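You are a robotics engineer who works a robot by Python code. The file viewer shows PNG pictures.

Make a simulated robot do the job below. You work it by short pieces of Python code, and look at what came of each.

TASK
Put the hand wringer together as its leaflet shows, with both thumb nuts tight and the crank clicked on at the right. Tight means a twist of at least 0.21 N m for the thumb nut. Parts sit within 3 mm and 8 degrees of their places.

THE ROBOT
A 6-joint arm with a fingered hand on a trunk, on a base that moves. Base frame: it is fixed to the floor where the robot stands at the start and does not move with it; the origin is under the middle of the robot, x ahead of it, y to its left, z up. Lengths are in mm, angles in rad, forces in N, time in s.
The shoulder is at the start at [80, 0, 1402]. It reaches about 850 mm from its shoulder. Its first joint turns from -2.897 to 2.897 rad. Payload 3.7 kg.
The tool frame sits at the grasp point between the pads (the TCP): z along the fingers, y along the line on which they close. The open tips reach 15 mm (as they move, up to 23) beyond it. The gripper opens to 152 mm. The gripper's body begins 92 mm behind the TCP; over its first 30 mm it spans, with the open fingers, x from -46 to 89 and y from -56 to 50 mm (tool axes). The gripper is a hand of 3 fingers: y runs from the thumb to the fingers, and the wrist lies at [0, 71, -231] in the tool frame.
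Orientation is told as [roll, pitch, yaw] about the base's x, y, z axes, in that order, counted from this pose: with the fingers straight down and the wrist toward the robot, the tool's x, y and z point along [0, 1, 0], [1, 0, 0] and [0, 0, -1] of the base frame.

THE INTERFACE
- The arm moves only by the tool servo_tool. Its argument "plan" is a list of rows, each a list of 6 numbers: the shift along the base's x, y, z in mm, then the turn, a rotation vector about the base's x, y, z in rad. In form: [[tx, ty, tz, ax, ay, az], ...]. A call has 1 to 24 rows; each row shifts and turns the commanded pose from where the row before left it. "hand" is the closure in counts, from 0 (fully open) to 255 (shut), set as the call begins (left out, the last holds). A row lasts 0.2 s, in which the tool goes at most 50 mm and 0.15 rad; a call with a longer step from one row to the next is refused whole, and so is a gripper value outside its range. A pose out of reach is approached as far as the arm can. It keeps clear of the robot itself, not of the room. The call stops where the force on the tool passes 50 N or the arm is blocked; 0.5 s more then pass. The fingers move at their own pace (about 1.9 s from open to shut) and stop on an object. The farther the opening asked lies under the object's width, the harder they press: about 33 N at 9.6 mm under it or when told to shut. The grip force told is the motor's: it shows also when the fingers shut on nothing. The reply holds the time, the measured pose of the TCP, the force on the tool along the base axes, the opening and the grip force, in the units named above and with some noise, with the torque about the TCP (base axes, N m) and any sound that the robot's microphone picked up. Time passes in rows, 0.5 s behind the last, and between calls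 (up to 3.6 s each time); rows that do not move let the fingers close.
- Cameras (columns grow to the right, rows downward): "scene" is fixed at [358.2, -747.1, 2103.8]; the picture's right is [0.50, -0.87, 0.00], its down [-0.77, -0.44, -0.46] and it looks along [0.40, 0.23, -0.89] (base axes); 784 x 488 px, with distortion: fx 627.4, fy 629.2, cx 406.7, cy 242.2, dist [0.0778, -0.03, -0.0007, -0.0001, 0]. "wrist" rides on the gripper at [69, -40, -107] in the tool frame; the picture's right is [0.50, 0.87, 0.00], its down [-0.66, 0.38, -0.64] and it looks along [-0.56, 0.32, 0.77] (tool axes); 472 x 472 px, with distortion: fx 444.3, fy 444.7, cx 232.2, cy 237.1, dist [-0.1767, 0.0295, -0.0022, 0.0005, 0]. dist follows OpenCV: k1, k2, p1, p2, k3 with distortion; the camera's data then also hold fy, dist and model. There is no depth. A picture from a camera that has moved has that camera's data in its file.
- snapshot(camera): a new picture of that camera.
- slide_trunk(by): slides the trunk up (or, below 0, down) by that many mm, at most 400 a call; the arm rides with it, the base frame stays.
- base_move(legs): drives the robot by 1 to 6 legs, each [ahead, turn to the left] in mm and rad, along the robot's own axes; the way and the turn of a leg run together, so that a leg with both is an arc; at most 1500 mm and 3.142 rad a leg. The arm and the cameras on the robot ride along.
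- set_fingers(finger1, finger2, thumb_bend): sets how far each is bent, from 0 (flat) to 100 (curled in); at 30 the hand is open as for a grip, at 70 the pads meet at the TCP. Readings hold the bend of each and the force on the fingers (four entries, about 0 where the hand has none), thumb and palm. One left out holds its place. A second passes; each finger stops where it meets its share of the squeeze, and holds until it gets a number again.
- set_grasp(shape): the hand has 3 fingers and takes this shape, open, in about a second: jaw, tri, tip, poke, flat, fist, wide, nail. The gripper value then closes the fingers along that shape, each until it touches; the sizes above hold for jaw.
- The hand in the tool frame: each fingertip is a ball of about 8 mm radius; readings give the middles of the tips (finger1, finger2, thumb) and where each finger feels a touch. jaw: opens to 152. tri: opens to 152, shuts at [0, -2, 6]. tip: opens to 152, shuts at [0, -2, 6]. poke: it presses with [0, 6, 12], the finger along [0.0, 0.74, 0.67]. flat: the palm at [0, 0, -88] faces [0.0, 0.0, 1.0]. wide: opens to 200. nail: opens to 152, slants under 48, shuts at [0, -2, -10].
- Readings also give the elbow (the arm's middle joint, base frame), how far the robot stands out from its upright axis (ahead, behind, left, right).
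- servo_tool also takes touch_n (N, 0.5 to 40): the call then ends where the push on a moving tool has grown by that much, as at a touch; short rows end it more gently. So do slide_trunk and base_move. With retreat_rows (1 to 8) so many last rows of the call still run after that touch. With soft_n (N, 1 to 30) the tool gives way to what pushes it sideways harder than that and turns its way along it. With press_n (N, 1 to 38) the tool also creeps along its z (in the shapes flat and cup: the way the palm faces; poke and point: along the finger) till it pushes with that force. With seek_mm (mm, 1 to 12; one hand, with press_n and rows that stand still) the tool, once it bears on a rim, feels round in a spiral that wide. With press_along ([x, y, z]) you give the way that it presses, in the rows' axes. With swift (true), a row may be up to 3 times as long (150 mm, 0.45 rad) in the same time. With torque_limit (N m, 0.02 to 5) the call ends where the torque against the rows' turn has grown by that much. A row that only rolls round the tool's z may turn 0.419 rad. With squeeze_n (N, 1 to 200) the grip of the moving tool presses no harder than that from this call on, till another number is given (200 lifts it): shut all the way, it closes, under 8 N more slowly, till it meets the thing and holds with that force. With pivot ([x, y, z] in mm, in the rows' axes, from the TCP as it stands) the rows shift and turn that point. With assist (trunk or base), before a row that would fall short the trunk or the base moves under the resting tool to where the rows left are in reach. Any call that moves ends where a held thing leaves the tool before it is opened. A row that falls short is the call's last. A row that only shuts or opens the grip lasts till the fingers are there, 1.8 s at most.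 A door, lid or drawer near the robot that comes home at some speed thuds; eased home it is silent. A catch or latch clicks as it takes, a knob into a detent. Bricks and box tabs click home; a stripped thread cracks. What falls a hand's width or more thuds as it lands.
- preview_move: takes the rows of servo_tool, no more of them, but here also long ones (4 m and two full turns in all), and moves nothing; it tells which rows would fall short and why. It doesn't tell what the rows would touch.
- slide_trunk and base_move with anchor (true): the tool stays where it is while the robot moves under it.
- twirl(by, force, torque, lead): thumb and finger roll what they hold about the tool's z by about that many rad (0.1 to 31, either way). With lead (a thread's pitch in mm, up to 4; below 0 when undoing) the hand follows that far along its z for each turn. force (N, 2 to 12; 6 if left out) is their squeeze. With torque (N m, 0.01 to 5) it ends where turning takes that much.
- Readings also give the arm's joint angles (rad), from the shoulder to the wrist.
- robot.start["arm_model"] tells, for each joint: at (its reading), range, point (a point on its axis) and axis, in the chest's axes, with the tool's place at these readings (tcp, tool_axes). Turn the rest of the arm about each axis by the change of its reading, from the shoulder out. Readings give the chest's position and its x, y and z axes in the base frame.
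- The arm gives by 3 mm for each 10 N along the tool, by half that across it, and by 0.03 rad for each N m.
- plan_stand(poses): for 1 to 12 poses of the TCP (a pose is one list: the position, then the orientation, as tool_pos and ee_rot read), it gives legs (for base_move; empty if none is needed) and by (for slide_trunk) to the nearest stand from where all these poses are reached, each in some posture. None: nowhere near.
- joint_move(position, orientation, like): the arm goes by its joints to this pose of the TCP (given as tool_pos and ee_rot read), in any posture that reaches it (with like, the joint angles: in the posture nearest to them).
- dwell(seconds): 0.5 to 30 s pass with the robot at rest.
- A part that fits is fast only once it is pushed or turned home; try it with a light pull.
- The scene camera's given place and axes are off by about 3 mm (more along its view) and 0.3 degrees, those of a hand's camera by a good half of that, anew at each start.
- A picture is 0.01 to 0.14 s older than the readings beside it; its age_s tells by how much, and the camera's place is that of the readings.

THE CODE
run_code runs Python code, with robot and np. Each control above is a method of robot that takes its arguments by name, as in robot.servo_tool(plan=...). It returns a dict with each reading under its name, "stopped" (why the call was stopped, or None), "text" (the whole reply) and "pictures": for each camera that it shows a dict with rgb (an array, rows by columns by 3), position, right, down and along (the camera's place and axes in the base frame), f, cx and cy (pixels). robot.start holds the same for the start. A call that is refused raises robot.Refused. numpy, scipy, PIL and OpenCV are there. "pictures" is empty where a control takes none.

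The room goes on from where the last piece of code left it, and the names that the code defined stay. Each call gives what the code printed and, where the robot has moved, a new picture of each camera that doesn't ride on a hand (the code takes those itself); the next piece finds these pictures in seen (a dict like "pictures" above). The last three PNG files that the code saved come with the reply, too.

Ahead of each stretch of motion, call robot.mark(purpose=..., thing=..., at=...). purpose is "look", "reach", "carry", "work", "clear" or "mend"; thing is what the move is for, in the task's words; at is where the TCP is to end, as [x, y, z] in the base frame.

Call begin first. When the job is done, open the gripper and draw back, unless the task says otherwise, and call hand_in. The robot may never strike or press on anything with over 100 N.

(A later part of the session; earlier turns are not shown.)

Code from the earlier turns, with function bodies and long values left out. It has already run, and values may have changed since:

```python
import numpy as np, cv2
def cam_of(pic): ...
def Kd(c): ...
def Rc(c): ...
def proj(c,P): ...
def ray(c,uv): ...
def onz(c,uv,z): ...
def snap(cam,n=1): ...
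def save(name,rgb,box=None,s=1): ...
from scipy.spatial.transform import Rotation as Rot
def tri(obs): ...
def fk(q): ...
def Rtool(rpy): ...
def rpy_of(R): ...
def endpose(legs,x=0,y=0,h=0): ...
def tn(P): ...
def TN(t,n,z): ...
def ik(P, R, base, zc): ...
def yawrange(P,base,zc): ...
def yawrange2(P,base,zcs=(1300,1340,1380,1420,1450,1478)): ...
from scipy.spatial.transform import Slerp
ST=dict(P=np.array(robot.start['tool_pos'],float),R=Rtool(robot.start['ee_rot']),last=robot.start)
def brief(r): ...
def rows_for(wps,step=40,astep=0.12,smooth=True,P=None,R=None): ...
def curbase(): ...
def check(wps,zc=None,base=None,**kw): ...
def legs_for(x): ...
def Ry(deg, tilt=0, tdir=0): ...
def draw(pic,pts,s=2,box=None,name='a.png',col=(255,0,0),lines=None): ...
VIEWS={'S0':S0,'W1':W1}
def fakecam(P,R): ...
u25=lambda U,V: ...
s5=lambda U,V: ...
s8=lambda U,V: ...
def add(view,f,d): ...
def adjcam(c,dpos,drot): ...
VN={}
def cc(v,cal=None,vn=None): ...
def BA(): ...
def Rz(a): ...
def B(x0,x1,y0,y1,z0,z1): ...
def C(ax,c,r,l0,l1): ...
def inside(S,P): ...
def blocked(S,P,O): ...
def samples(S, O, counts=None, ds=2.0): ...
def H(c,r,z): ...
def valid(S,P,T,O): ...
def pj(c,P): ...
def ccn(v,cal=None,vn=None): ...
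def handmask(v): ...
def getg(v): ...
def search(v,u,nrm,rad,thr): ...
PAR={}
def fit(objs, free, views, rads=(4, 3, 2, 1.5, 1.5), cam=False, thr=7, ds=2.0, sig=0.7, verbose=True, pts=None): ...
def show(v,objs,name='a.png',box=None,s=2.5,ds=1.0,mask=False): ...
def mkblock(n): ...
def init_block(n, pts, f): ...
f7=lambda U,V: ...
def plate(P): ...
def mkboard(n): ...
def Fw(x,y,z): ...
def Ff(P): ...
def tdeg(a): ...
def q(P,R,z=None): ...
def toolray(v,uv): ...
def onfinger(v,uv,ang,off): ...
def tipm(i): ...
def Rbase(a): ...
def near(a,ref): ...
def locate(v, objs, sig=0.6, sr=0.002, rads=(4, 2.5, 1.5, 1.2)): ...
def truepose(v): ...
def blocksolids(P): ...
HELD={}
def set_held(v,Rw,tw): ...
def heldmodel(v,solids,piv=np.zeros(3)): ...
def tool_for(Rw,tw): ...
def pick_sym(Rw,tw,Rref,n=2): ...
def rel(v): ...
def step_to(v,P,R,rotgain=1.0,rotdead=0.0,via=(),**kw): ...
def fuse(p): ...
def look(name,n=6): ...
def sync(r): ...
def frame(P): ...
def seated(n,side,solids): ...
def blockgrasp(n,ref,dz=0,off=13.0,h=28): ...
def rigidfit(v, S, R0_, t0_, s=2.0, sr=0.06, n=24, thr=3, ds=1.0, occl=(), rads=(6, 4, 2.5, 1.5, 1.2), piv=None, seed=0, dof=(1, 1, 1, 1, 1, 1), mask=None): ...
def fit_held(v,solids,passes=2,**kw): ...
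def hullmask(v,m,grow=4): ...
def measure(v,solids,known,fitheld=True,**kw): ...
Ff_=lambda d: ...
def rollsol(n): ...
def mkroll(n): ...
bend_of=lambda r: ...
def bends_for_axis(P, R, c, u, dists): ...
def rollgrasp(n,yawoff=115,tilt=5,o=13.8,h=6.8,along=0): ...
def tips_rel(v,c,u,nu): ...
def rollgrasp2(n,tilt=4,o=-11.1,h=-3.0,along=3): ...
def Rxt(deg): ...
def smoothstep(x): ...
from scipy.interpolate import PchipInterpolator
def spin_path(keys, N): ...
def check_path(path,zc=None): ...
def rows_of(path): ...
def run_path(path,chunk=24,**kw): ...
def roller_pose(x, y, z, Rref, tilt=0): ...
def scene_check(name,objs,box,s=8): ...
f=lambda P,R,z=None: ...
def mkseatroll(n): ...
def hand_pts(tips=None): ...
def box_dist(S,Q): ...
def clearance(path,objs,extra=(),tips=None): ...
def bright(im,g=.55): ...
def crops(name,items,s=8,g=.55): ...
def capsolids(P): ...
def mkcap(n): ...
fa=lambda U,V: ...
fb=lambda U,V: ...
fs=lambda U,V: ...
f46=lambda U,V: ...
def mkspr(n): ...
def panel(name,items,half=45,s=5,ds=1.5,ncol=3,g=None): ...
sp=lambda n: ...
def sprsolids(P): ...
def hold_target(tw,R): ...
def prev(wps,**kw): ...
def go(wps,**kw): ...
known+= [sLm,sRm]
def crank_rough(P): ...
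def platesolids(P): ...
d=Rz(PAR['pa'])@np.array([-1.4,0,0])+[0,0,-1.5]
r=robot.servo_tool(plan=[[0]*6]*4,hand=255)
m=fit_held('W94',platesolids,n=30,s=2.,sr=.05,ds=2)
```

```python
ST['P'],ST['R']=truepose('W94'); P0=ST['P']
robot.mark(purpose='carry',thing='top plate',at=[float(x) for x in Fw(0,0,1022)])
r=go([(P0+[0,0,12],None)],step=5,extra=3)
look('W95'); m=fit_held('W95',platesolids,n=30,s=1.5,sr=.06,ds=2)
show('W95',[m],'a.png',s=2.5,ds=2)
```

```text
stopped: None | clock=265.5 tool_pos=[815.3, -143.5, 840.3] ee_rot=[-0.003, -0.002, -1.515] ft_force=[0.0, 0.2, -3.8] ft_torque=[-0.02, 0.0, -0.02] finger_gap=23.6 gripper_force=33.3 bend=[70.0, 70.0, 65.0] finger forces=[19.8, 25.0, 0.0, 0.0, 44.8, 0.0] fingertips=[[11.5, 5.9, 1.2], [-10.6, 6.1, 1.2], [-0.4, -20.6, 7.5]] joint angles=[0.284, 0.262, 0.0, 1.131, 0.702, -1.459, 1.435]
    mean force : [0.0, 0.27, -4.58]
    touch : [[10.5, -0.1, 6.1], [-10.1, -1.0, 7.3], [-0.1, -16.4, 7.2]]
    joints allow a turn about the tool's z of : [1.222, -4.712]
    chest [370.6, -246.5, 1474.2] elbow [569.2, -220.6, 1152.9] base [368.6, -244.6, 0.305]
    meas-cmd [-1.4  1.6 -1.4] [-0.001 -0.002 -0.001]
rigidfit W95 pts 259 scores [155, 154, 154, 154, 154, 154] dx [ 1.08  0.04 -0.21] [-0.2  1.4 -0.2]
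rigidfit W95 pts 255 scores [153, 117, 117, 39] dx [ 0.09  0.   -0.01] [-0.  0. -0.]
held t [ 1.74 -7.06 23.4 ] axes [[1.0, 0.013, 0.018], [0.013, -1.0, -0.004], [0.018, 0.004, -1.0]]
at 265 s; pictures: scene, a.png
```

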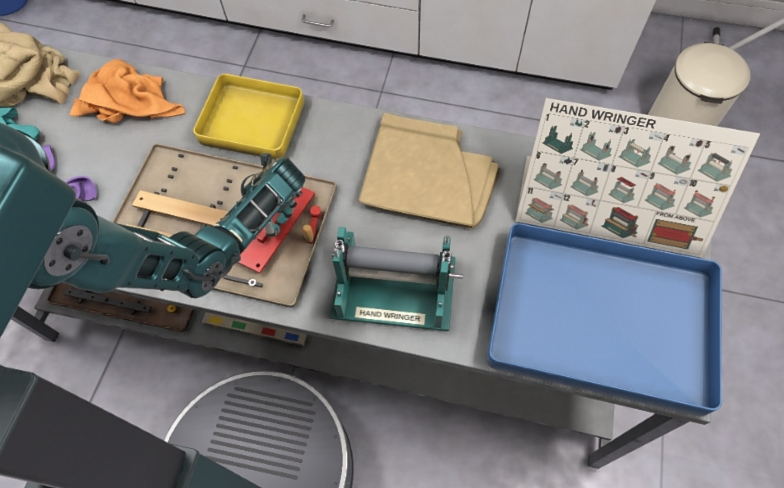

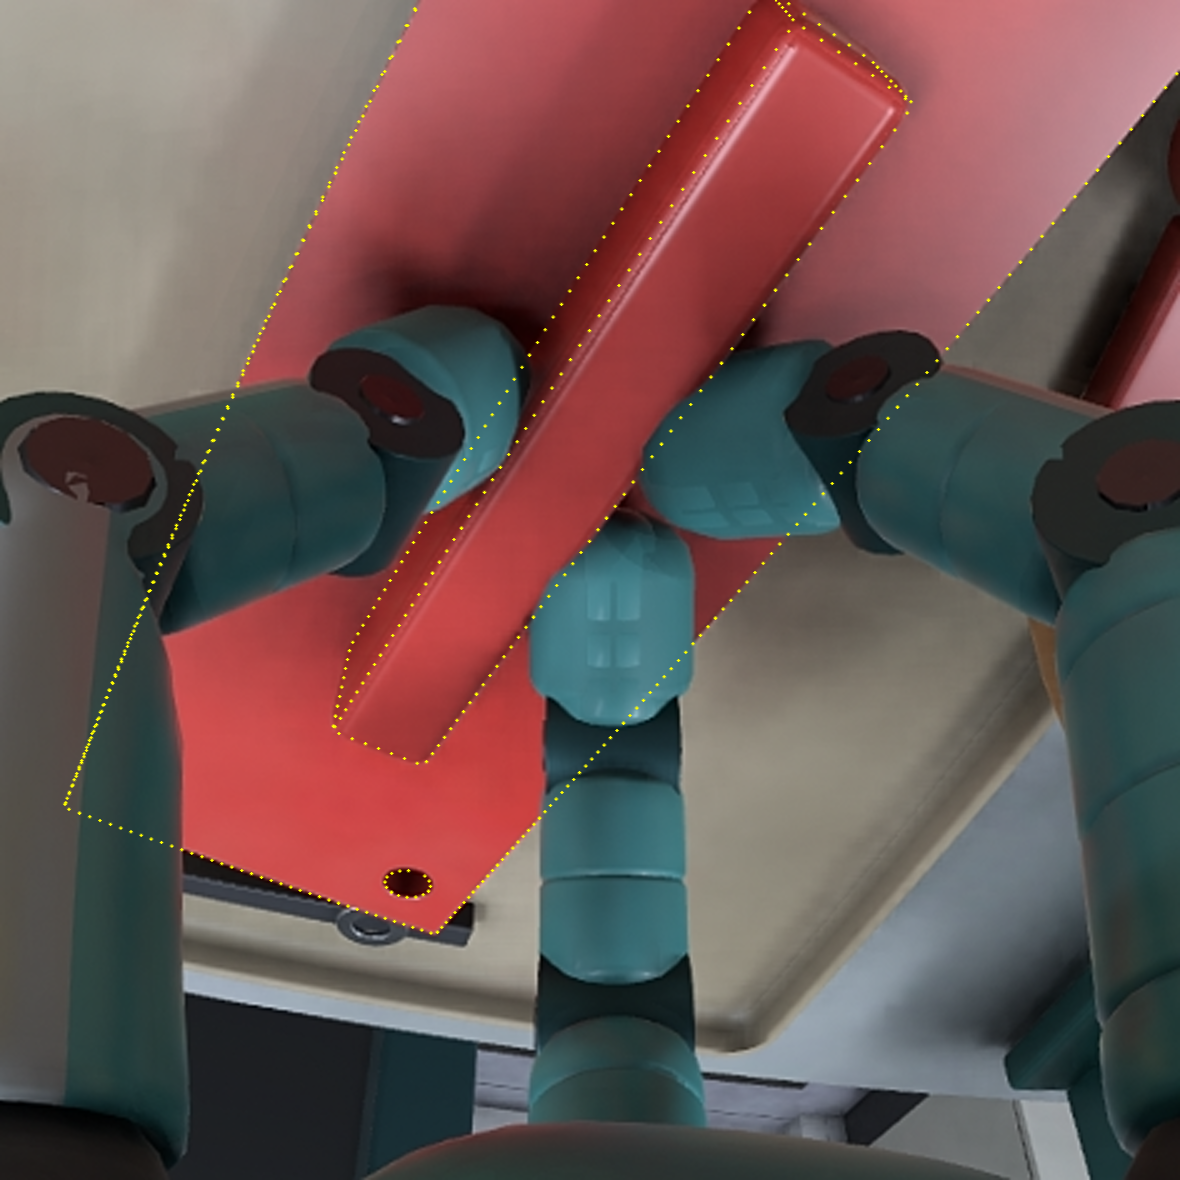

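```python
def ease_path(wps,N):
    # smooth spline through the waypoints with eased start and end
    from scipy.interpolate import CubicSpline
    Ps=np.array([ST['P']]+[np.array(w[0],float) for w in wps]); Rs=[ST['R']]
    for w in wps: Rs.append(Rs[-1] if w[1] is None else w[1])
    rv=[np.zeros(3)]
    for i in range(1,len(Rs)): rv.append(Rot.from_matrix(Rs[i]@Rs[i-1].T).as_rotvec())
    cost=np.r_[0,np.cumsum([np.hypot(np.linalg.norm(Ps[i]-Ps[i-1]),250*np.linalg.norm(rv[i])) for i in range(1,len(Ps))])]
    fP=PchipInterpolator(cost,Ps); fk=PchipInterpolator(cost,np.r_[0,np.cumsum([np.linalg.norm(x)+1e-9 for x in rv[1:]])]); ks=fk(cost); sl=Slerp(ks,Rot.from_matrix(Rs))
    v=np.minimum(1,np.minimum(np.arange(N)+.7,N-np.arange(N)-.3)/max(1,min(3.5,N/2))); u=np.cumsum(v)/v.sum()*cost[-1]; u[-1]=cost[-1]
    return [(fP(x),sl(np.clip(fk(x),0,ks[-1])).as_matrix()) for x in u]
path=ease_path([(ST['P']+[0,0,70],None)],7)
r=run_path(path); brief(r)
look('W96'); m=fit_held('W96',platesolids,n=20,s=1.,sr=.03,ds=2)
crops('a.png',[('W95',100,250,130,140),('W96',100,250,130,140)],s=5,g=1)
```

```text
row 24 err [ 1.2  0.4 -0.9] F [0.4, -1.0, -5.0] fingers [19.4, 25.2, 0.0, 0.0, 44.6, 0.0] [[11.4, 0.0, 5.0], [-9.7, -0.2, 7.1], [0.4, -16.4, 6.7]]
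stopped: None | clock=267.4 tool_pos=[816.9, -144.1, 910.8] ee_rot=[-0.005, -0.002, -1.515] ft_force=[0.4, -1.0, -5.0] ft_torque=[-0.04, 0.0, 0.04] finger_gap=23.8 gripper_force=32.9 bend=[70.0, 70.0, 64.0] finger forces=[19.4, 25.2, 0.0, 0.0, 44.6, 0.0] fingertips=[[11.5, 5.9, 1.2], [-10.6, 6.1, 1.2], [0.6, -19.6, 7.0]] joint angles=[0.286, 0.225, 0.0, 1.45, 0.702, -1.677, 1.614]
    touch : [[11.4, 0.0, 5.0], [-9.7, -0.2, 7.1], [0.4, -16.4, 6.7]]
    joints allow a turn about the tool's z of : [1.222, -0.524]
    chest [370.5, -246.6, 1474.2] elbow [558.7, -218.8, 1149.7] base [368.6, -244.6, 0.305]
rigidfit W96 pts 249 scores [155, 155, 155, 155, 155, 155] dx [ 0.02 -0.04  0.07] [ 0.5  0.2 -0. ]
rigidfit W96 pts 248 scores [154, 148, 123, 119] dx [ 0. -0.  0.] [0. 0. 0.]
held t [ 1.73 -7.14 23.34] axes [[1.0, 0.013, 0.02], [0.013, -1.0, -0.013], [0.02, 0.013, -1.0]]
at 267 s; pictures: scene, a.png
```

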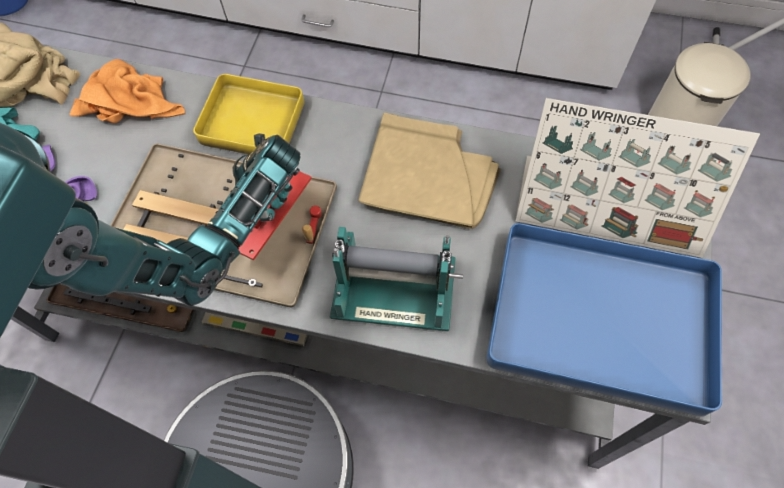

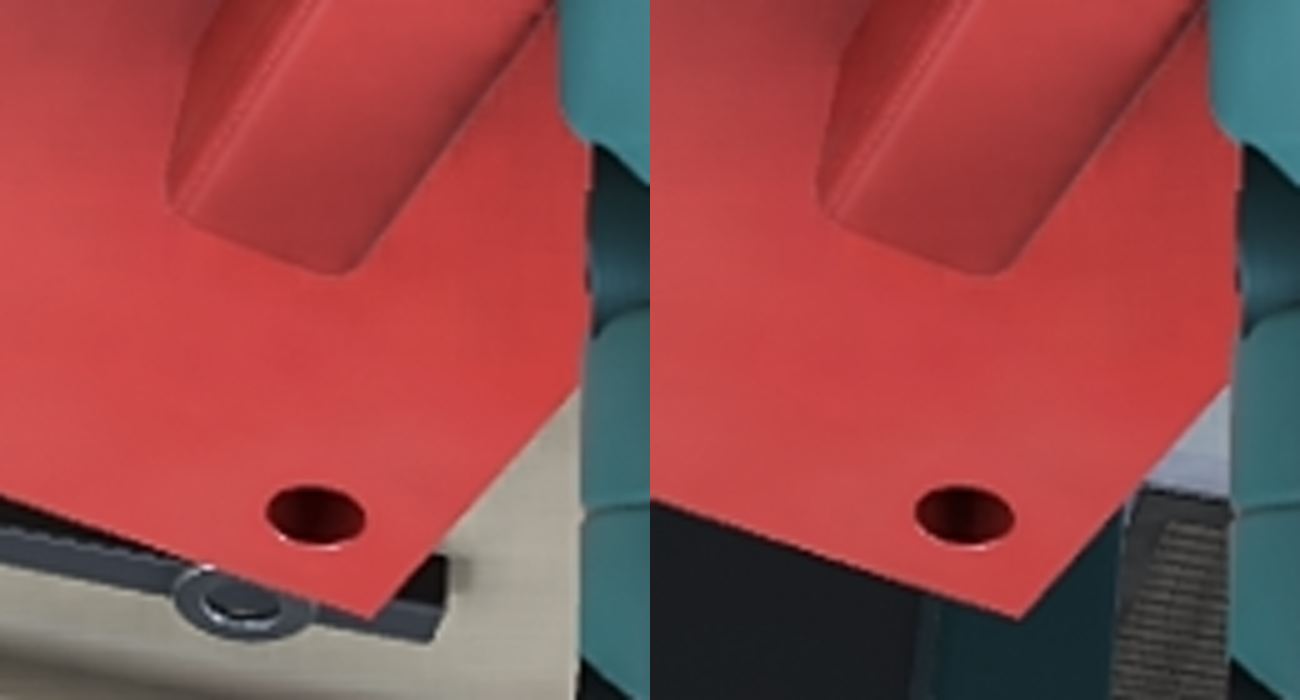

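```python
Ph,Rh=pick_sym(Rz(PAR['fa']),Fw(0,0,1032),Ry(-174)); print(tn(Ph),tdeg(rpy_of(Rh)[2]))
ex=[(HELD['t']+HELD['R']@np.array([x,y,0.]),1) for x in np.linspace(-118,118,13) for y in(-38,-19,0,19,38)]
w=[(TN(392,724,975),Ry(-120)),(TN(420,700,1040),Ry(-148)),(TN(480,672,1068),Ry(-168)),(Ph+[0,0,12]+(TN(-60,3,0)-TN(0,0,0)),Rh),(Ph,Rh)]
path=ease_path(w,24); check_path(path); clearance(path,[frame,crank_rough],extra=ex)
t=robot.preview_move(plan=rows_of(path))['text']; print(t)
if t.startswith('every'):
    r=run_path(path); brief(r)
    if not r['stopped']:
        m,pf=measure('W97',platesolids,known,s=.6,sr=.012,ds=1.5)
        show('W97',[frame,m],'a.png',s=2.8,ds=3)
```

```text
[ 677.  643. 1055.] -173.49051586265446
['0.32/497/1.6', '0.31/488/1.7', '0.30/474/1.8', '0.29/456/1.9', '0.28/440/2.0', '0.28/424/2.1', '0.28/409/2.1', '0.28/395/2.2', '0.28/381/2.3', '0.27/369/2.4', '0.27/359/2.5', '0.26/348/2.5', '0.25/340/2.6', '0.24/335/2.6', '0.23/335/2.6', '0.22/340/2.6', '0.21/348/2.5', '0.20/360/2.5', '0.20/374/2.5', '0.20/389/2.4', '0.21/407/2.4', '0.23/424/2.3', '0.25/435/2.3', '0.25/439/2.3'] max step 28.3 0.097
clear 41(47) 45(52) 54(52) 68(52) 81(57) 94(57) 107(62) 104(67) 88(72) 72(72) 56(77) 42(77) 37(77) 40(72) 42(67) 32(62) 25(57) 22(52) 19(42) 19(37) 18(32) 12(80) 9(23) 9(23)
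every row is in reach
fingertips at the last pose, as now bent (base frame): [[815.0, -463.0, 1054.0], [806.0, -444.0, 1053.0], [834.0, -443.0, 1049.0]]
  row 24 err [ 0.4 -0.7 -0.3] F [-0.1, -0.1, -4.6] fingers [19.5, 24.9, 0.0, 0.0, 44.4, 0.0] [[10.9, 1.0, 5.3], [-9.8, -0.1, 6.6], [-0.2, -16.1, 5.9]]
stopped: None | clock=272.8 tool_pos=[816.4, -451.9, 1055.1] ee_rot=[0.023, -0.008, -2.718] ft_force=[-0.1, -0.1, -4.6] ft_torque=[-0.03, 0.07, 0.0] finger_gap=23.8 gripper_force=33.3 bend=[70.0, 70.0, 64.0] finger forces=[19.5, 24.9, 0.0, 0.0, 44.4, 0.0] fingertips=[[11.5, 5.9, 1.2], [-10.6, 6.1, 1.2], [0.6, -19.6, 7.0]] joint angles=[1.0, 0.377, 0.0, 1.785, 0.611, -1.758, 2.262]
    touch : [[10.9, 1.0, 5.3], [-9.8, -0.1, 6.6], [-0.2, -16.1, 5.9]]
    joints allow a turn about the tool's z of : [0.698, -0.524]
    chest [370.7, -247.1, 1474.3] elbow [569.4, -319.1, 1168.7] base [368.6, -244.6, 0.305]
locate W97 196 0.25 [ 0.2797  0.4243  0.3214  0.0003  0.0015 -0.0027]
rigidfit W97 pts 333 scores [213, 213, 213, 212, 211, 211] dx [-0.48  0.81 -0.32] [-0.1 -0.2  0. ]
rigidfit W97 pts 334 scores [219, 215, 177, 114] dx [-0.18  0.38 -0.12] [-0.2  0.   0.1]
held t [ 0.44 -7.06 23.7 ] axes [[1.0, 0.011, 0.014], [0.011, -1.0, -0.013], [0.014, 0.013, -1.0]]
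part in frame [  -1.15    0.39 1031.18] rot deg [ 0.23 -0.46  0.26]
at 273 s; pictures: scene, a.png
```

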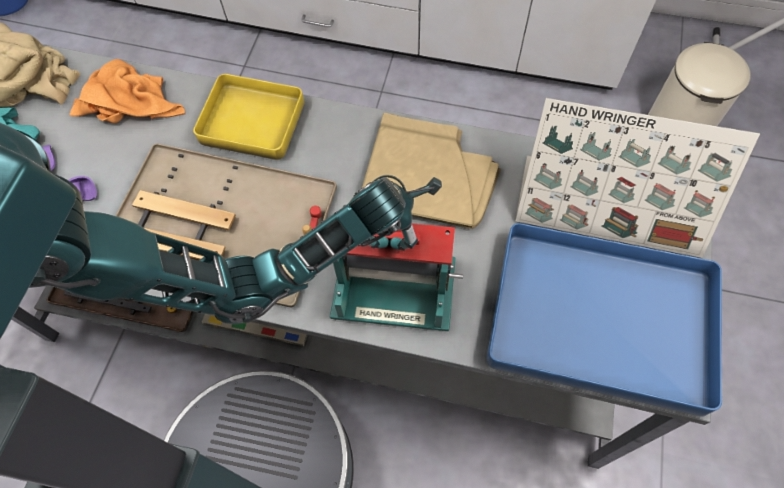

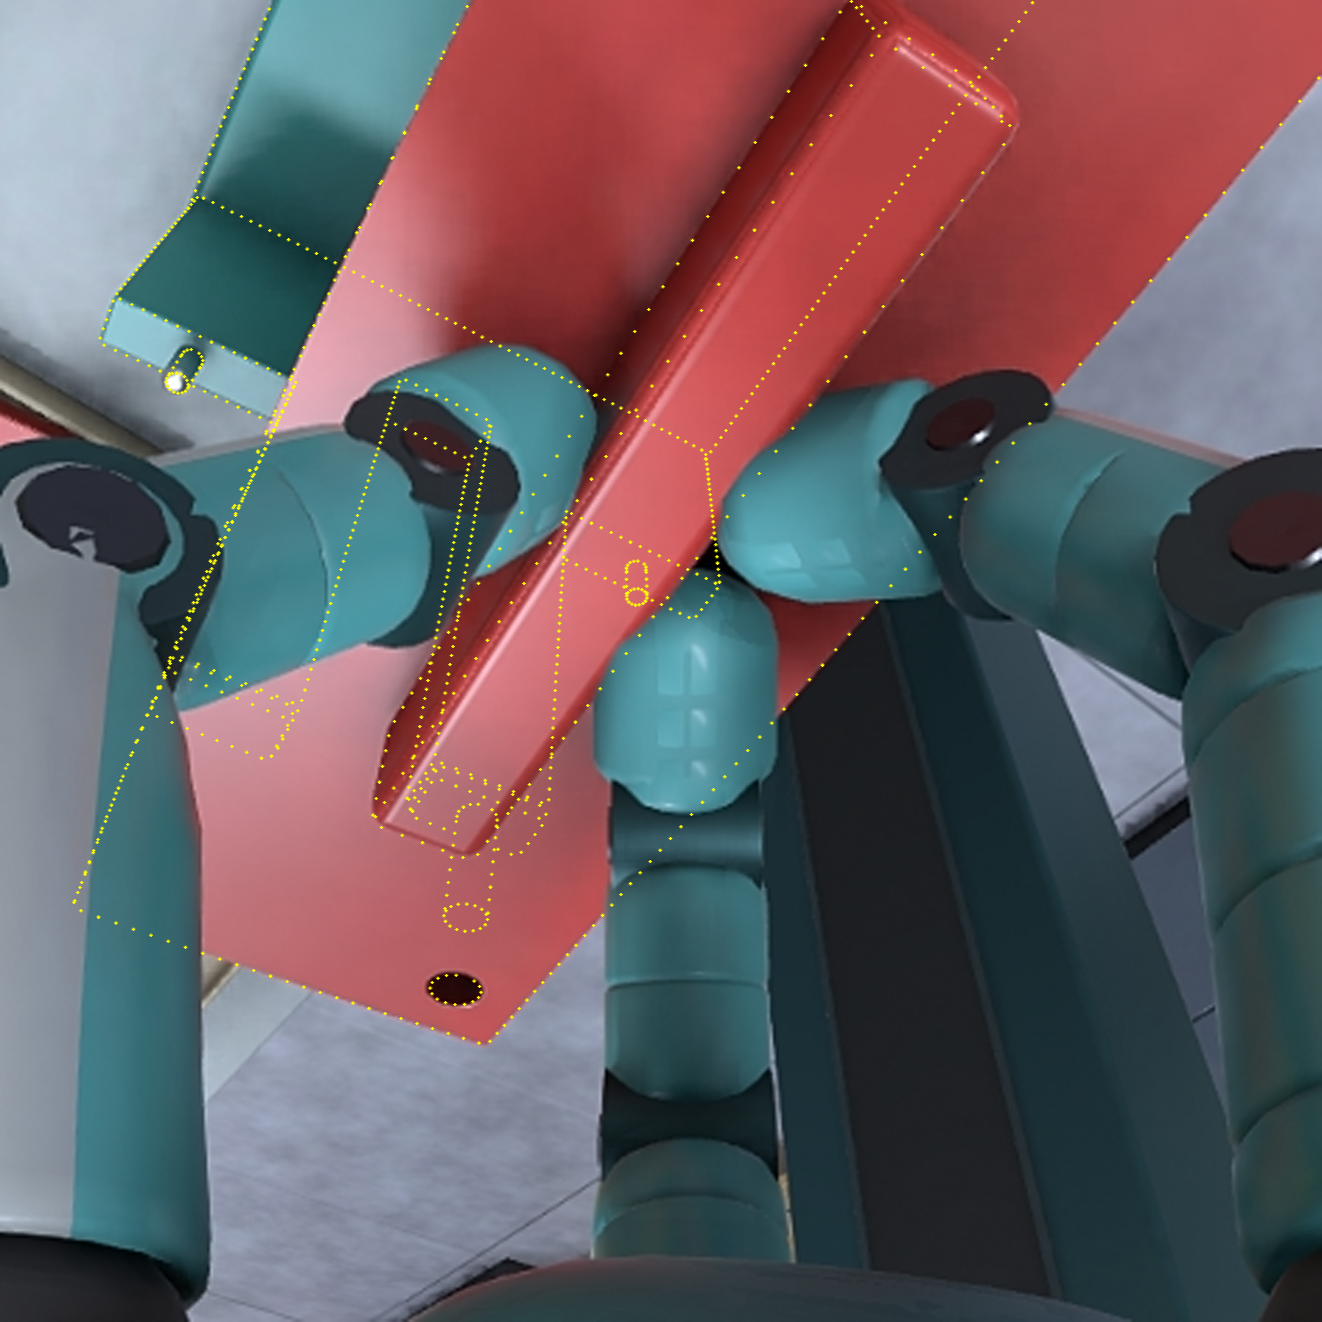

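```python
def plate_out(P): 
    S=plate(P)[0]; return [S[0]]+S[2:]
def ribocc(v):
    def m(P):
        Pt,Rt=truepose(v); return [B(-56,56,-9,9,P['pt'],P['rh']+1)],Rt@HELD['R'],Pt+Rt@HELD['t']
    return m
Hsave=dict(HELD)
# on the tray: level, at floor height
PAR['px'],PAR['py_']=(truepose('W94')[0]+truepose('W94')[1]@np.array([.9,-7.1,23]))[:2]; PAR['pa']=.0578+.009*0
po=lambda P:(plate_out(P),Rz(P['pa']),np.array([P['px'],P['py_'],P['zt']]))
fit([(po,None)],dict(px=2,py_=2,pa=.02),['W94'],ds=1.)
set_held('W94',Rz(PAR['pa']),np.array([PAR['px'],PAR['py_'],PAR['zt']])); print(HELD['t'],HELD['R'].T.round(3).tolist()); H94=dict(HELD)
VIEWS['W97'].pop('mask',None)
for v in ('W95','W96','W97'):
    HELD.update(H94); Pt,Rt=truepose(v)
    m=fit_held(v,plate_out,n=10,s=.25,sr=.03,ds=1.,piv=Pt+Rt@np.array([0,-7,6.]),occl=[ribocc(v)])
    print(v,'hole in tool',(HELD['t']+HELD['R']@np.array([-105.13,-26.05,0])).round(2),(HELD['t']+HELD['R']@np.array([105.13,26.05,0])).round(2))
pf=rel('W97')
def holes(v):
    Pt,Rt=truepose(v); o=[]
    for s in(-1,1):
        h=Ff(Pt+Rt@(HELD['t']+HELD['R']@np.array([s*PAR['phx'],s*PAR['phy'],0]))); o.append(h-[np.sign(h[0])*PAR['X'],np.sign(h[0])*PAR['sy'],PAR['zst']])
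    print('holes - stud tops',np.round(o,2).tolist()); return o
holes('W97')
VIEWS['S7']=snap('scene',12)
show('S7',[frame,m],'b.png',box=(400,210,480,300),s=12,ds=3)
```

```text
n 197 median|r| 0.18 px=817.9(0.1) py_=-137.9(0.0) pa=0.0473(0.0005)
[ 1.69939956 -7.13832235 22.85935207] [[1.0, 0.01, -0.004], [0.01, -1.0, -0.001], [-0.004, 0.001, -1.0]]
rigidfit W95 pts 206 scores [143, 143, 143, 143, 143, 143] dx [ 0.13 -0.19 -0.44] [ 0.3  1.2 -0.1]
rigidfit W95 pts 267 scores [182, 182, 182, 182] dx [0.15 0.02 0.03] [ 0.  0. -0.]
held t [ 1.61 -7.07 23.3 ] axes [[1.0, 0.012, 0.016], [0.012, -1.0, -0.007], [0.016, 0.008, -1.0]]
W95 hole in tool [-103.81   17.71   21.76] [107.04 -31.84  24.84]
rigidfit W96 pts 203 scores [147, 147, 147, 147, 147, 147] dx [ 0.1  -0.22 -0.42] [ 0.6  1.3 -0.1]
rigidfit W96 pts 264 scores [202, 201, 201, 201] dx [0.08 0.01 0.02] [ 0.  0. -0.]
held t [ 1.49 -7.14 23.29] axes [[1.0, 0.012, 0.018], [0.012, -1.0, -0.014], [0.018, 0.014, -1.0]]
W96 hole in tool [-103.93   17.65   21.73] [106.91 -31.93  24.85]
rigidfit W97 pts 202 scores [157, 157, 157, 157, 157, 157] dx [-0.3  -0.2  -0.51] [ 1.7 -0.5 -0.3]
rigidfit W97 pts 261 scores [216, 216, 216, 215] dx [ 0.03  0.02 -0.15] [-0.1  0.2 -0. ]
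held t [ 1.35 -7.08 23.56] axes [[1.0, 0.014, 0.019], [0.015, -1.0, -0.016], [0.019, 0.017, -1.0]]
W97 hole in tool [-104.13   17.48   21.97] [106.82 -31.63  25.15]
part in frame [  -0.25    0.43 1031.35] rot deg [ 0.44 -0.19  0.08]
holes - stud tops [[-0.23, 0.37, 6.55], [-0.27, 0.49, 7.63]]
at 273 s; pictures: b.png
```

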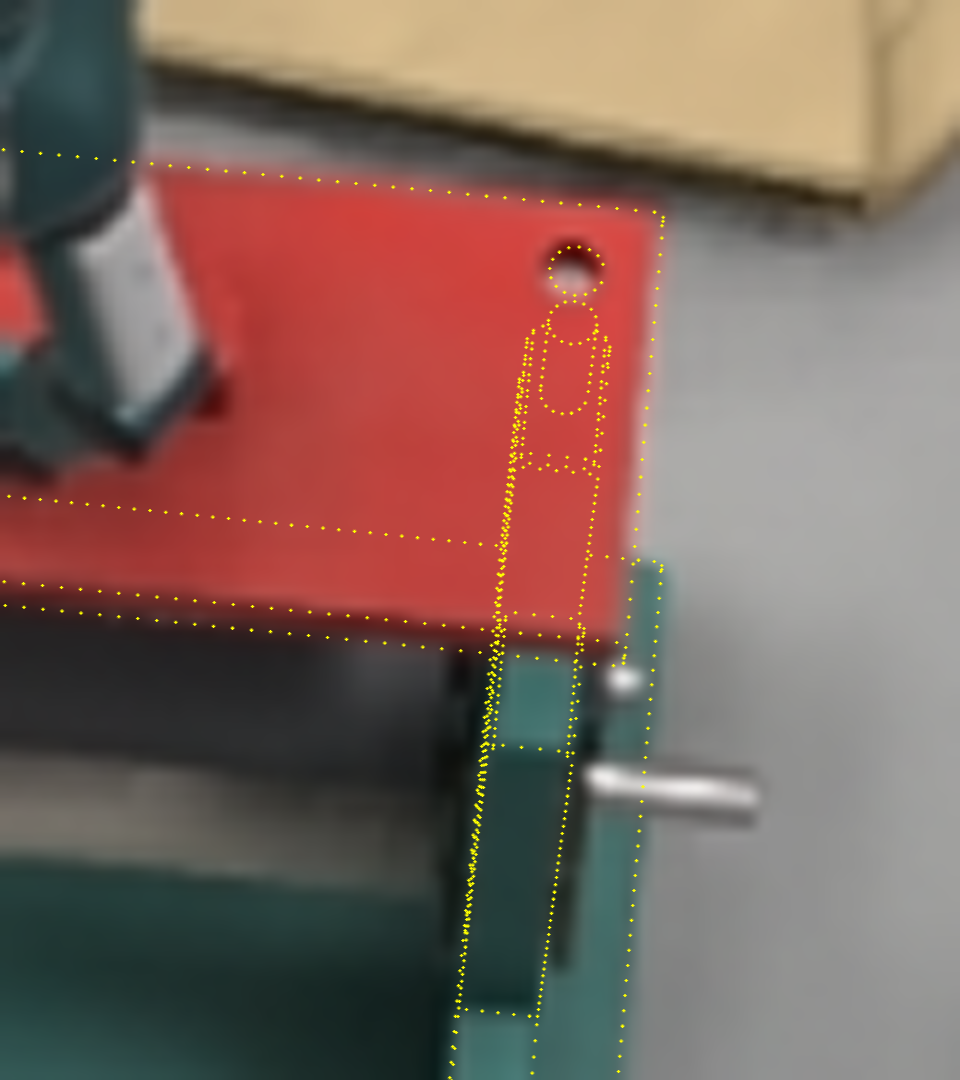

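```python
ST['P'],ST['R']=truepose('W97'); P0=ST['P']
c=Rz(PAR['fa'])@np.array([.5,-.4,0])
r=go([(P0+c+[0,0,-4],None),(P0+c+[0,0,-14],None)],step=2.5,touch_n=3)
def measure_plate(v):
    look(v); m=heldmodel(v,platesolids); hullmask(v,m); locate(v,known); VIEWS[v].pop('mask'); Pt,Rt=truepose(v)
    m=fit_held(v,plate_out,n=6,s=.25,sr=.03,ds=1.,piv=Pt+Rt@np.array([0,-7,6.]),occl=[ribocc(v)]); rel(v); return m,holes(v)
m,h=measure_plate('W98')
show('W98',[m],'a.png',box=(60,250,260,420),s=5,ds=3)
VIEWS['S8']=snap('scene',12); show('S8',[],'b.png',box=(400,210,480,300),s=12,ds=3)
```

```text
stopped: None | clock=274.9 tool_pos=[815.8, -450.2, 1039.7] ee_rot=[0.023, -0.008, -2.718] ft_force=[-0.1, -0.7, -4.9] ft_torque=[0.0, 0.06, 0.01] finger_gap=24.1 gripper_force=32.7 bend=[70.0, 70.0, 64.0] finger forces=[19.9, 24.9, 0.0, 0.0, 44.6, 0.0] fingertips=[[11.5, 5.9, 1.2], [-10.6, 6.1, 1.2], [0.6, -19.6, 7.0]] joint angles=[0.998, 0.36, 0.0, 1.752, 0.604, -1.714, 2.232]
    touch : [[11.3, 0.4, 5.2], [-10.0, 0.2, 6.4], [0.1, -16.5, 5.9]]
    joints allow a turn about the tool's z of : [0.698, -0.524]
    chest [370.7, -247.3, 1474.3] elbow [564.2, -320.1, 1168.0] base [368.6, -244.6, 0.305]
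    meas-cmd [-1.5  2.2 -1.2] [-0.    -0.001  0.002]
locate W98 196 0.2 [ 0.2275  0.2051  0.2406 -0.0005  0.0015 -0.0025]
rigidfit W98 pts 263 scores [215, 215, 215, 215, 215, 215] dx [ 0.03 -0.04 -0.02] [-0.3  0.1 -0.1]
rigidfit W98 pts 262 scores [214, 213, 212, 143] dx [ 0.02 -0.03 -0.01] [ 0.  0. -0.]
held t [ 1.5  -7.02 23.59] axes [[1.0, 0.017, 0.015], [0.017, -1.0, -0.013], [0.015, 0.013, -1.0]]
part in frame [  -0.01    0.69 1016.01] rot deg [ 0.16 -0.4  -0.1 ]
holes - stud tops [[-0.07, 0.95, -9.07], [0.05, 0.42, -7.44]]
at 275 s; pictures: scene, a.png, b.png
```

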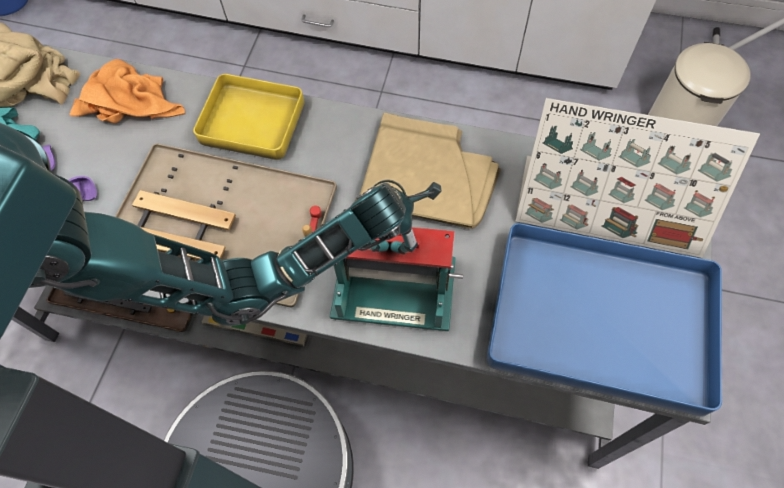

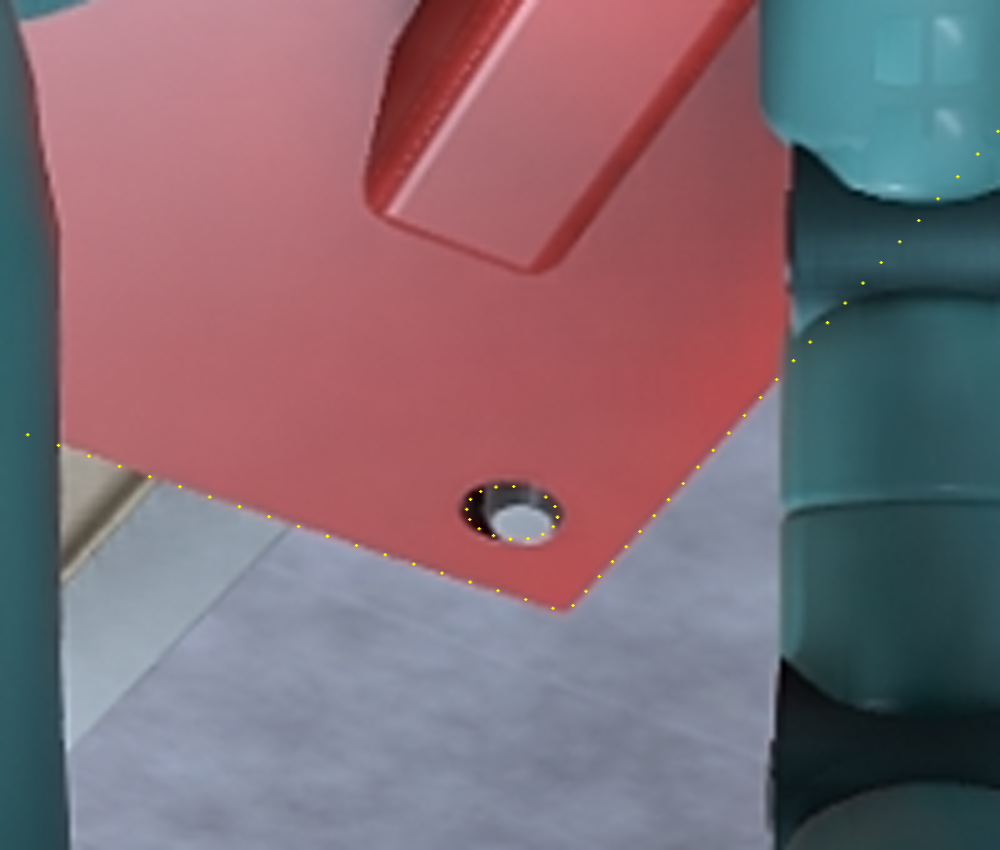

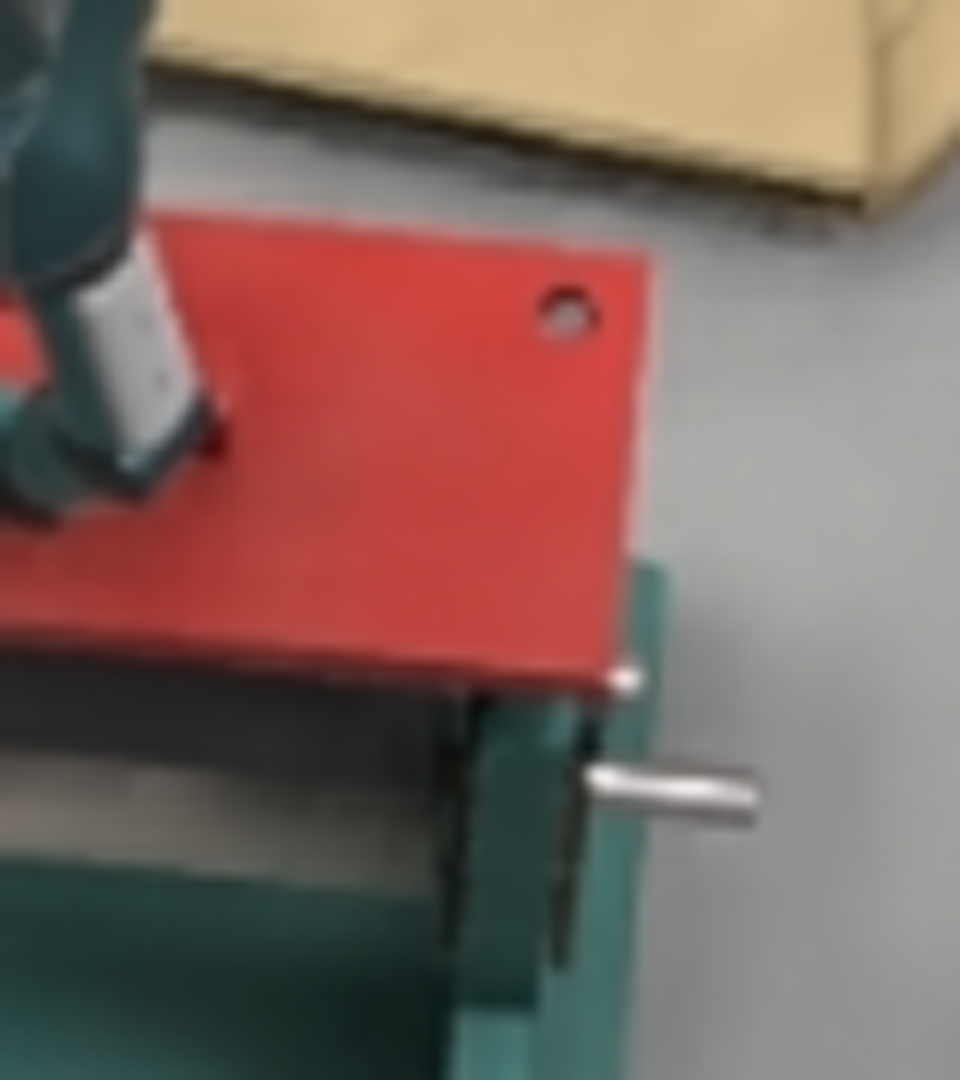

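```python
P0=ST['P']; c=Rz(PAR['fa'])@np.array([0,-.7,0])
r=go([(P0+c+[0,0,-12],None),(P0+c+[0,0,-18.5],None)],step=3,touch_n=4)
m,h=measure_plate('W99')
show('W99',[m,frame],'a.png',box=(0,60,300,420),s=3.5,ds=3)
```

```text
stopped: None | clock=277.0 tool_pos=[817.0, -452.0, 1023.3] ee_rot=[0.023, -0.007, -2.718] ft_force=[1.4, 0.4, -1.7] ft_torque=[0.03, 0.03, 0.06] finger_gap=24.2 gripper_force=33.2 bend=[70.0, 70.0, 64.0] finger forces=[19.1, 25.4, 0.1, 0.0, 45.0, 0.0] fingertips=[[11.5, 5.9, 1.2], [-10.6, 6.1, 1.2], [0.6, -19.6, 7.0]] joint angles=[1.002, 0.342, 0.0, 1.712, 0.604, -1.669, 2.197]
    touch : [[10.8, 1.0, 5.3], [-9.7, 0.8, 7.2], [0.0, -15.7, 6.5]]
    joints allow a turn about the tool's z of : [0.698, -0.524]
    chest [370.5, -247.0, 1474.4] elbow [561.8, -315.5, 1164.7] base [368.6, -244.6, 0.305]
    meas-cmd [0.3 0.6 0.9] [ 0.    -0.002  0.002]
locate W99 206 0.16 [ 0.      0.2762  0.4868 -0.0005  0.0023 -0.0022]
rigidfit W99 pts 258 scores [209, 209, 209, 209, 208, 208] dx [ 0.01 -0.05  0.03] [ 0.5  0.  -0. ]
rigidfit W99 pts 257 scores [209, 196, 190, 135] dx [ 0.02 -0.06  0.02] [ 0. -0. -0.]
held t [ 1.48 -7.07 23.56] axes [[1.0, 0.017, 0.023], [0.017, -1.0, -0.016], [0.023, 0.017, -1.0]]
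part in frame [   0.47    0.03 1000.03] rot deg [ 0.43  0.03 -0.11]
holes - stud tops [[0.41, 0.31, -24.38], [0.54, -0.25, -24.08]]
at 277 s; pictures: scene, a.png
```

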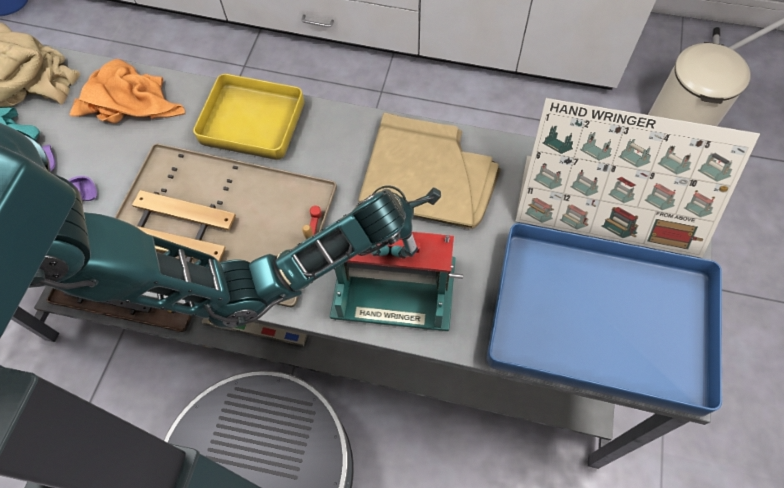

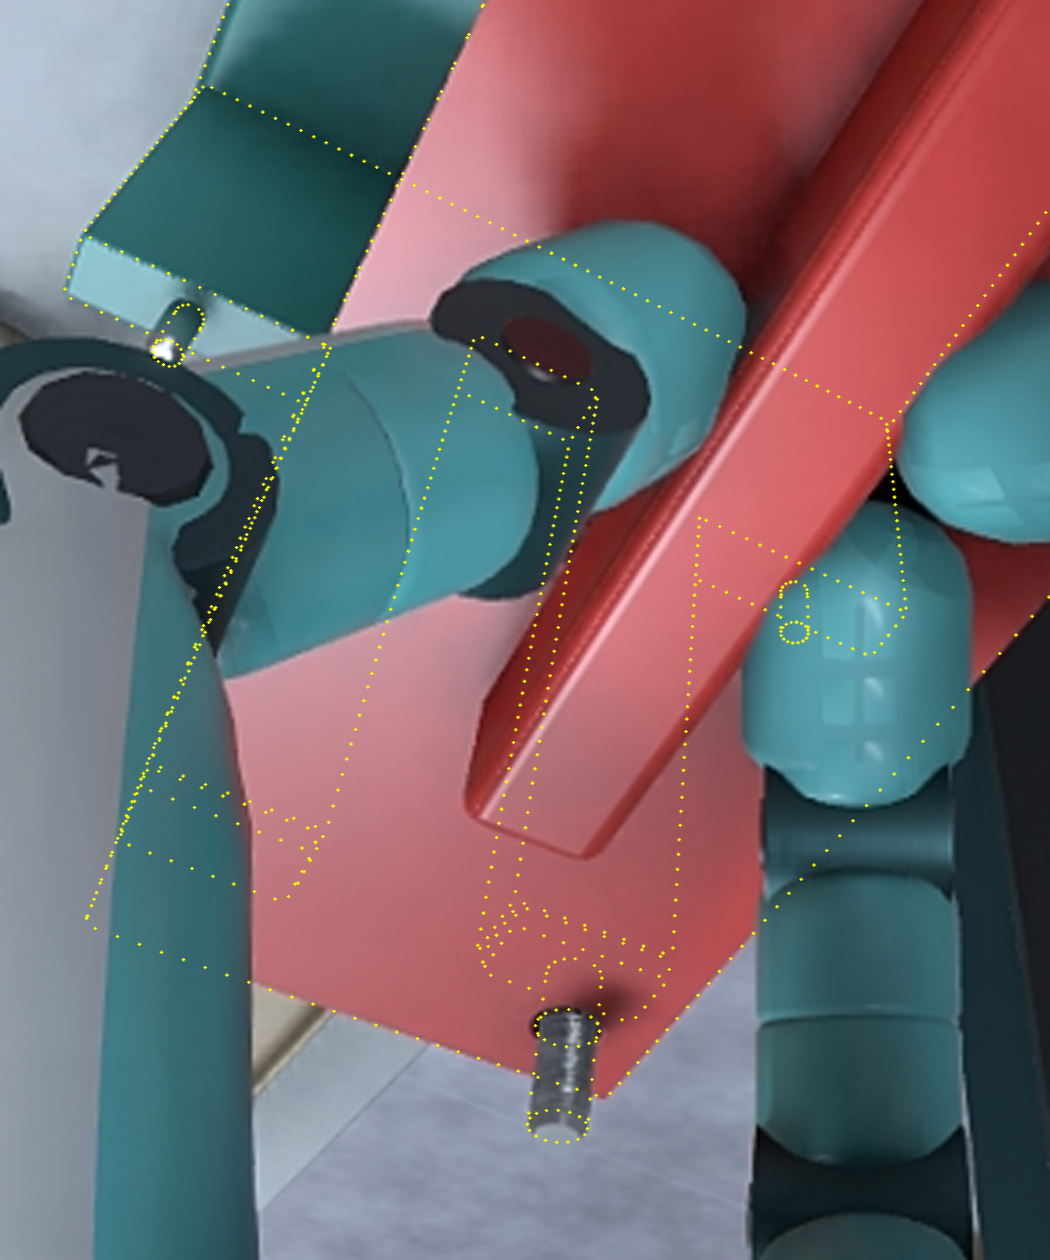

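```python
robot.mark(purpose='clear',thing='top plate',at=[float(x) for x in ST['P']+[0,0,40]])
r=robot.servo_tool(plan=[[0]*6]*2,hand=170); ST['last']=r; brief(r)
PAR.update(tpx=0.,tpy=0.,tpz=999.2,tpa=0.)
def topm(P): return plate(P)[0],Rz(P['fa']+P['tpa']),Rz(P['fa'])@np.array([P['tpx'],P['tpy'],0])+[P['fx'],P['fy'],P['tpz']]
def topo(P): S,R,t=topm(P); return [S[0]]+S[2:],R,t
look('W100'); VIEWS['W100']['mask']=[]; locate('W100',known+[topm])
known2=known+[topm]
show('W100',[topm,frame],'b.png',s=2.5,ds=3)
wB0=np.array([676.6,-174,814]); wA0=TN(225,595,808)
for n,P in(('wB',wB0),('wA',wA0)):
    for v in VIEWS:
        if 'Rt' not in VIEWS[v]: continue
        c=ccn(v); u=pj(c,P[None])[0]; d=np.linalg.norm(P-c['position'])
        if 10<u[0]<460 and 10<u[1]<460 and d<360 and not handmask(v)[int(u[1]),int(u[0])]: print(n,v,u.round(),round(d),end=' | ')
    print()
```

```text
stopped: None | clock=278.5 tool_pos=[816.0, -453.3, 1022.0] ee_rot=[0.023, -0.011, -2.722] ft_force=[-0.5, 0.0, -0.4] ft_torque=[-0.05, 0.01, 0.01] finger_gap=51.6 gripper_force=0.0 bend=[57.0, 57.0, 56.0] finger forces=[0.0, 0.1, 0.0, 0.0, 0.1, 0.0] fingertips=[[29.2, 17.3, 6.6], [-29.4, 17.2, 5.1], [0.3, -33.7, 5.5]] joint angles=[1.002, 0.342, 0.0, 1.712, 0.599, -1.665, 2.199]
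    mean force : [-0.26, -0.08, 0.12]
    joints allow a turn about the tool's z of : [0.698, -0.524]
    chest [370.9, -246.5, 1472.2] elbow [561.8, -315.5, 1164.7] base [368.6, -244.6, 0.305]
locate W100 565 0.25 [-0.0585 -0.2303 -0.4891  0.0013  0.0028 -0.0038]
wB W16 [391. 148.] 208 | wB W19 [378.  71.] 340 | wB W40 [289. 272.] 253 | wB W41 [292. 324.] 229 | wB W42 [295. 323.] 230 | wB W73 [157. 279.] 232 | wB W74 [149. 312.] 214 | wB W75 [148. 314.] 214 | wB W82 [146. 164.] 160 | wB W86 [ 92. 313.] 265 | wB W91 [155. 343.] 264 | wB W92 [144. 383.] 253 | wB W93 [141. 384.] 249 | wB W94 [141. 384.] 250 | wB W95 [145. 368.] 257 | wB W96 [158. 277.] 300 | 
wA W42 [203. 429.] 346 | wA W66 [188. 389.] 331 | wA W67 [181. 419.] 321 | wA W68 [182. 420.] 318 | wA W69 [183. 386.] 330 |
at 279 s; pictures: scene, b.png
```

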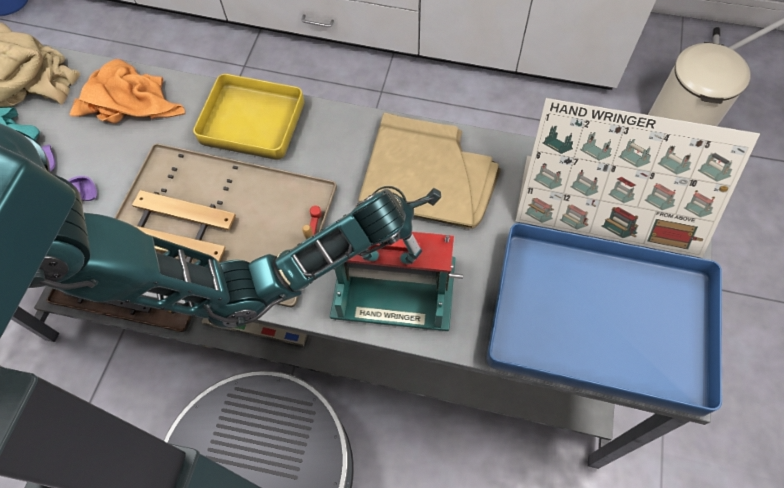

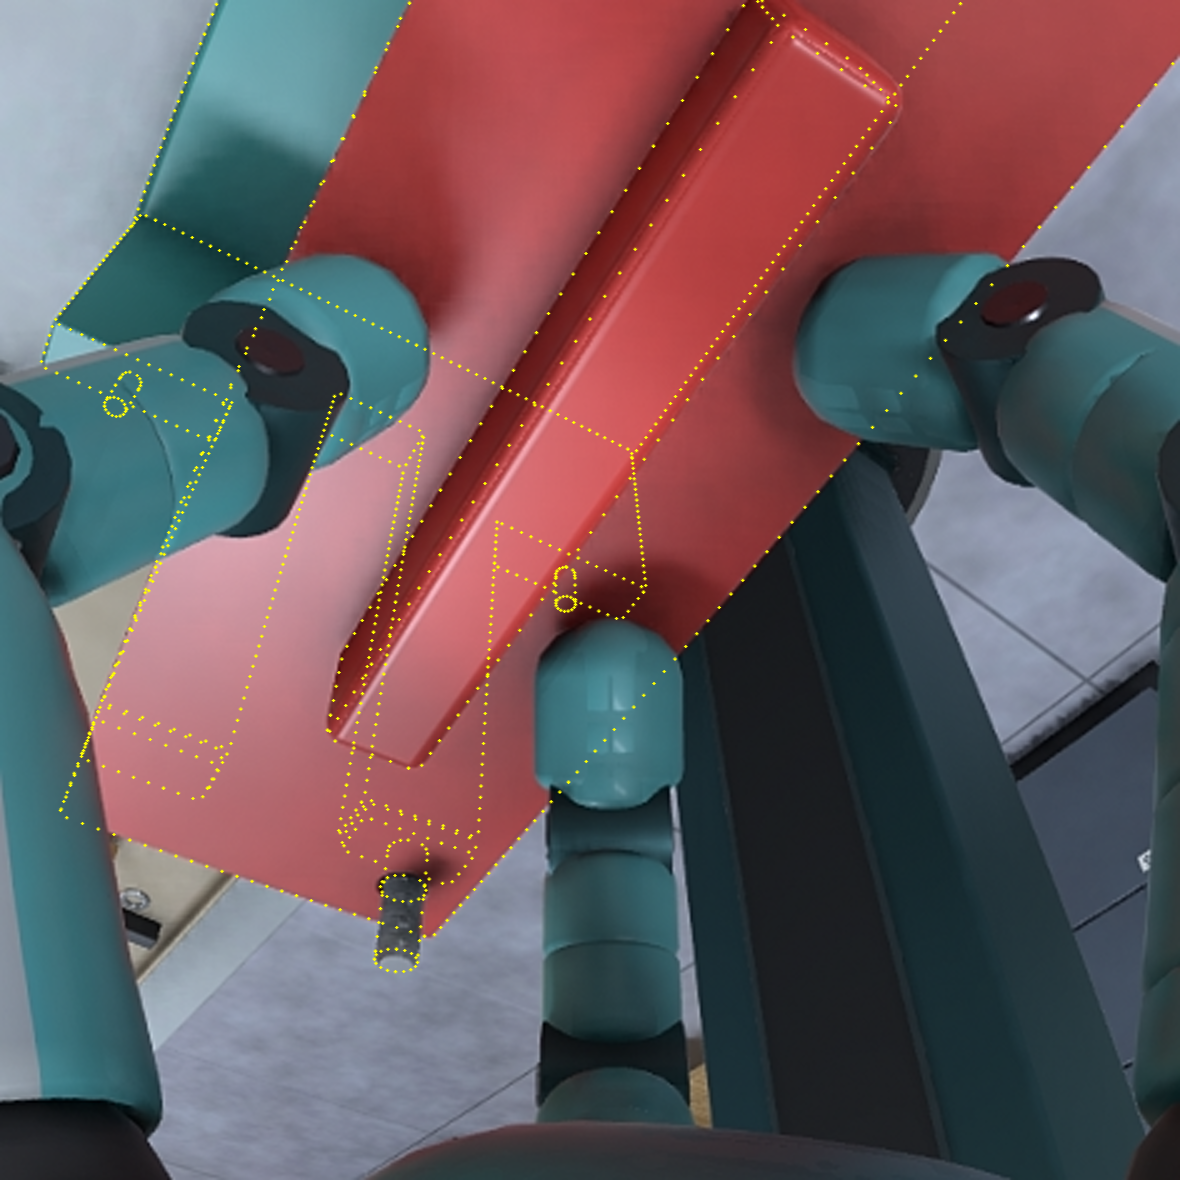

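```python
PAR.update(wo=8.5,wi=4.5,wt=2.0,wBx=676.6,wBy=-174.,wBz=813.,wAx=wA0[0],wAy=wA0[1],wAz=806.8)
def wassolids(P): return [C(2,(0,0),P['wo'],0,P['wt']),H((0,0),P['wi'],P['wt'])]
def mkwas(n):
    def m(P): return wassolids(P),np.eye(3),np.array([P[n+'x'],P[n+'y'],P[n+'z']])
    return m
WA={n:mkwas(n) for n in('wA','wB')}
wp=lambda n:[PAR[n+'x'],PAR[n+'y'],PAR[n+'z']]
panel('a.png',[(v,wp('wB'),[WA['wB']]) for v in('W16','W40','W41','W73','W74','W86','W92','W96')],half=32,s=6,ncol=4)
panel('b.png',[(v,wp('wA'),[WA['wA']]) for v in('W46','W47','W48','W79','W90','W100','W42','W29')],half=32,s=6,ncol=4)
```

```text
at 279 s; pictures: a.png, b.png
```

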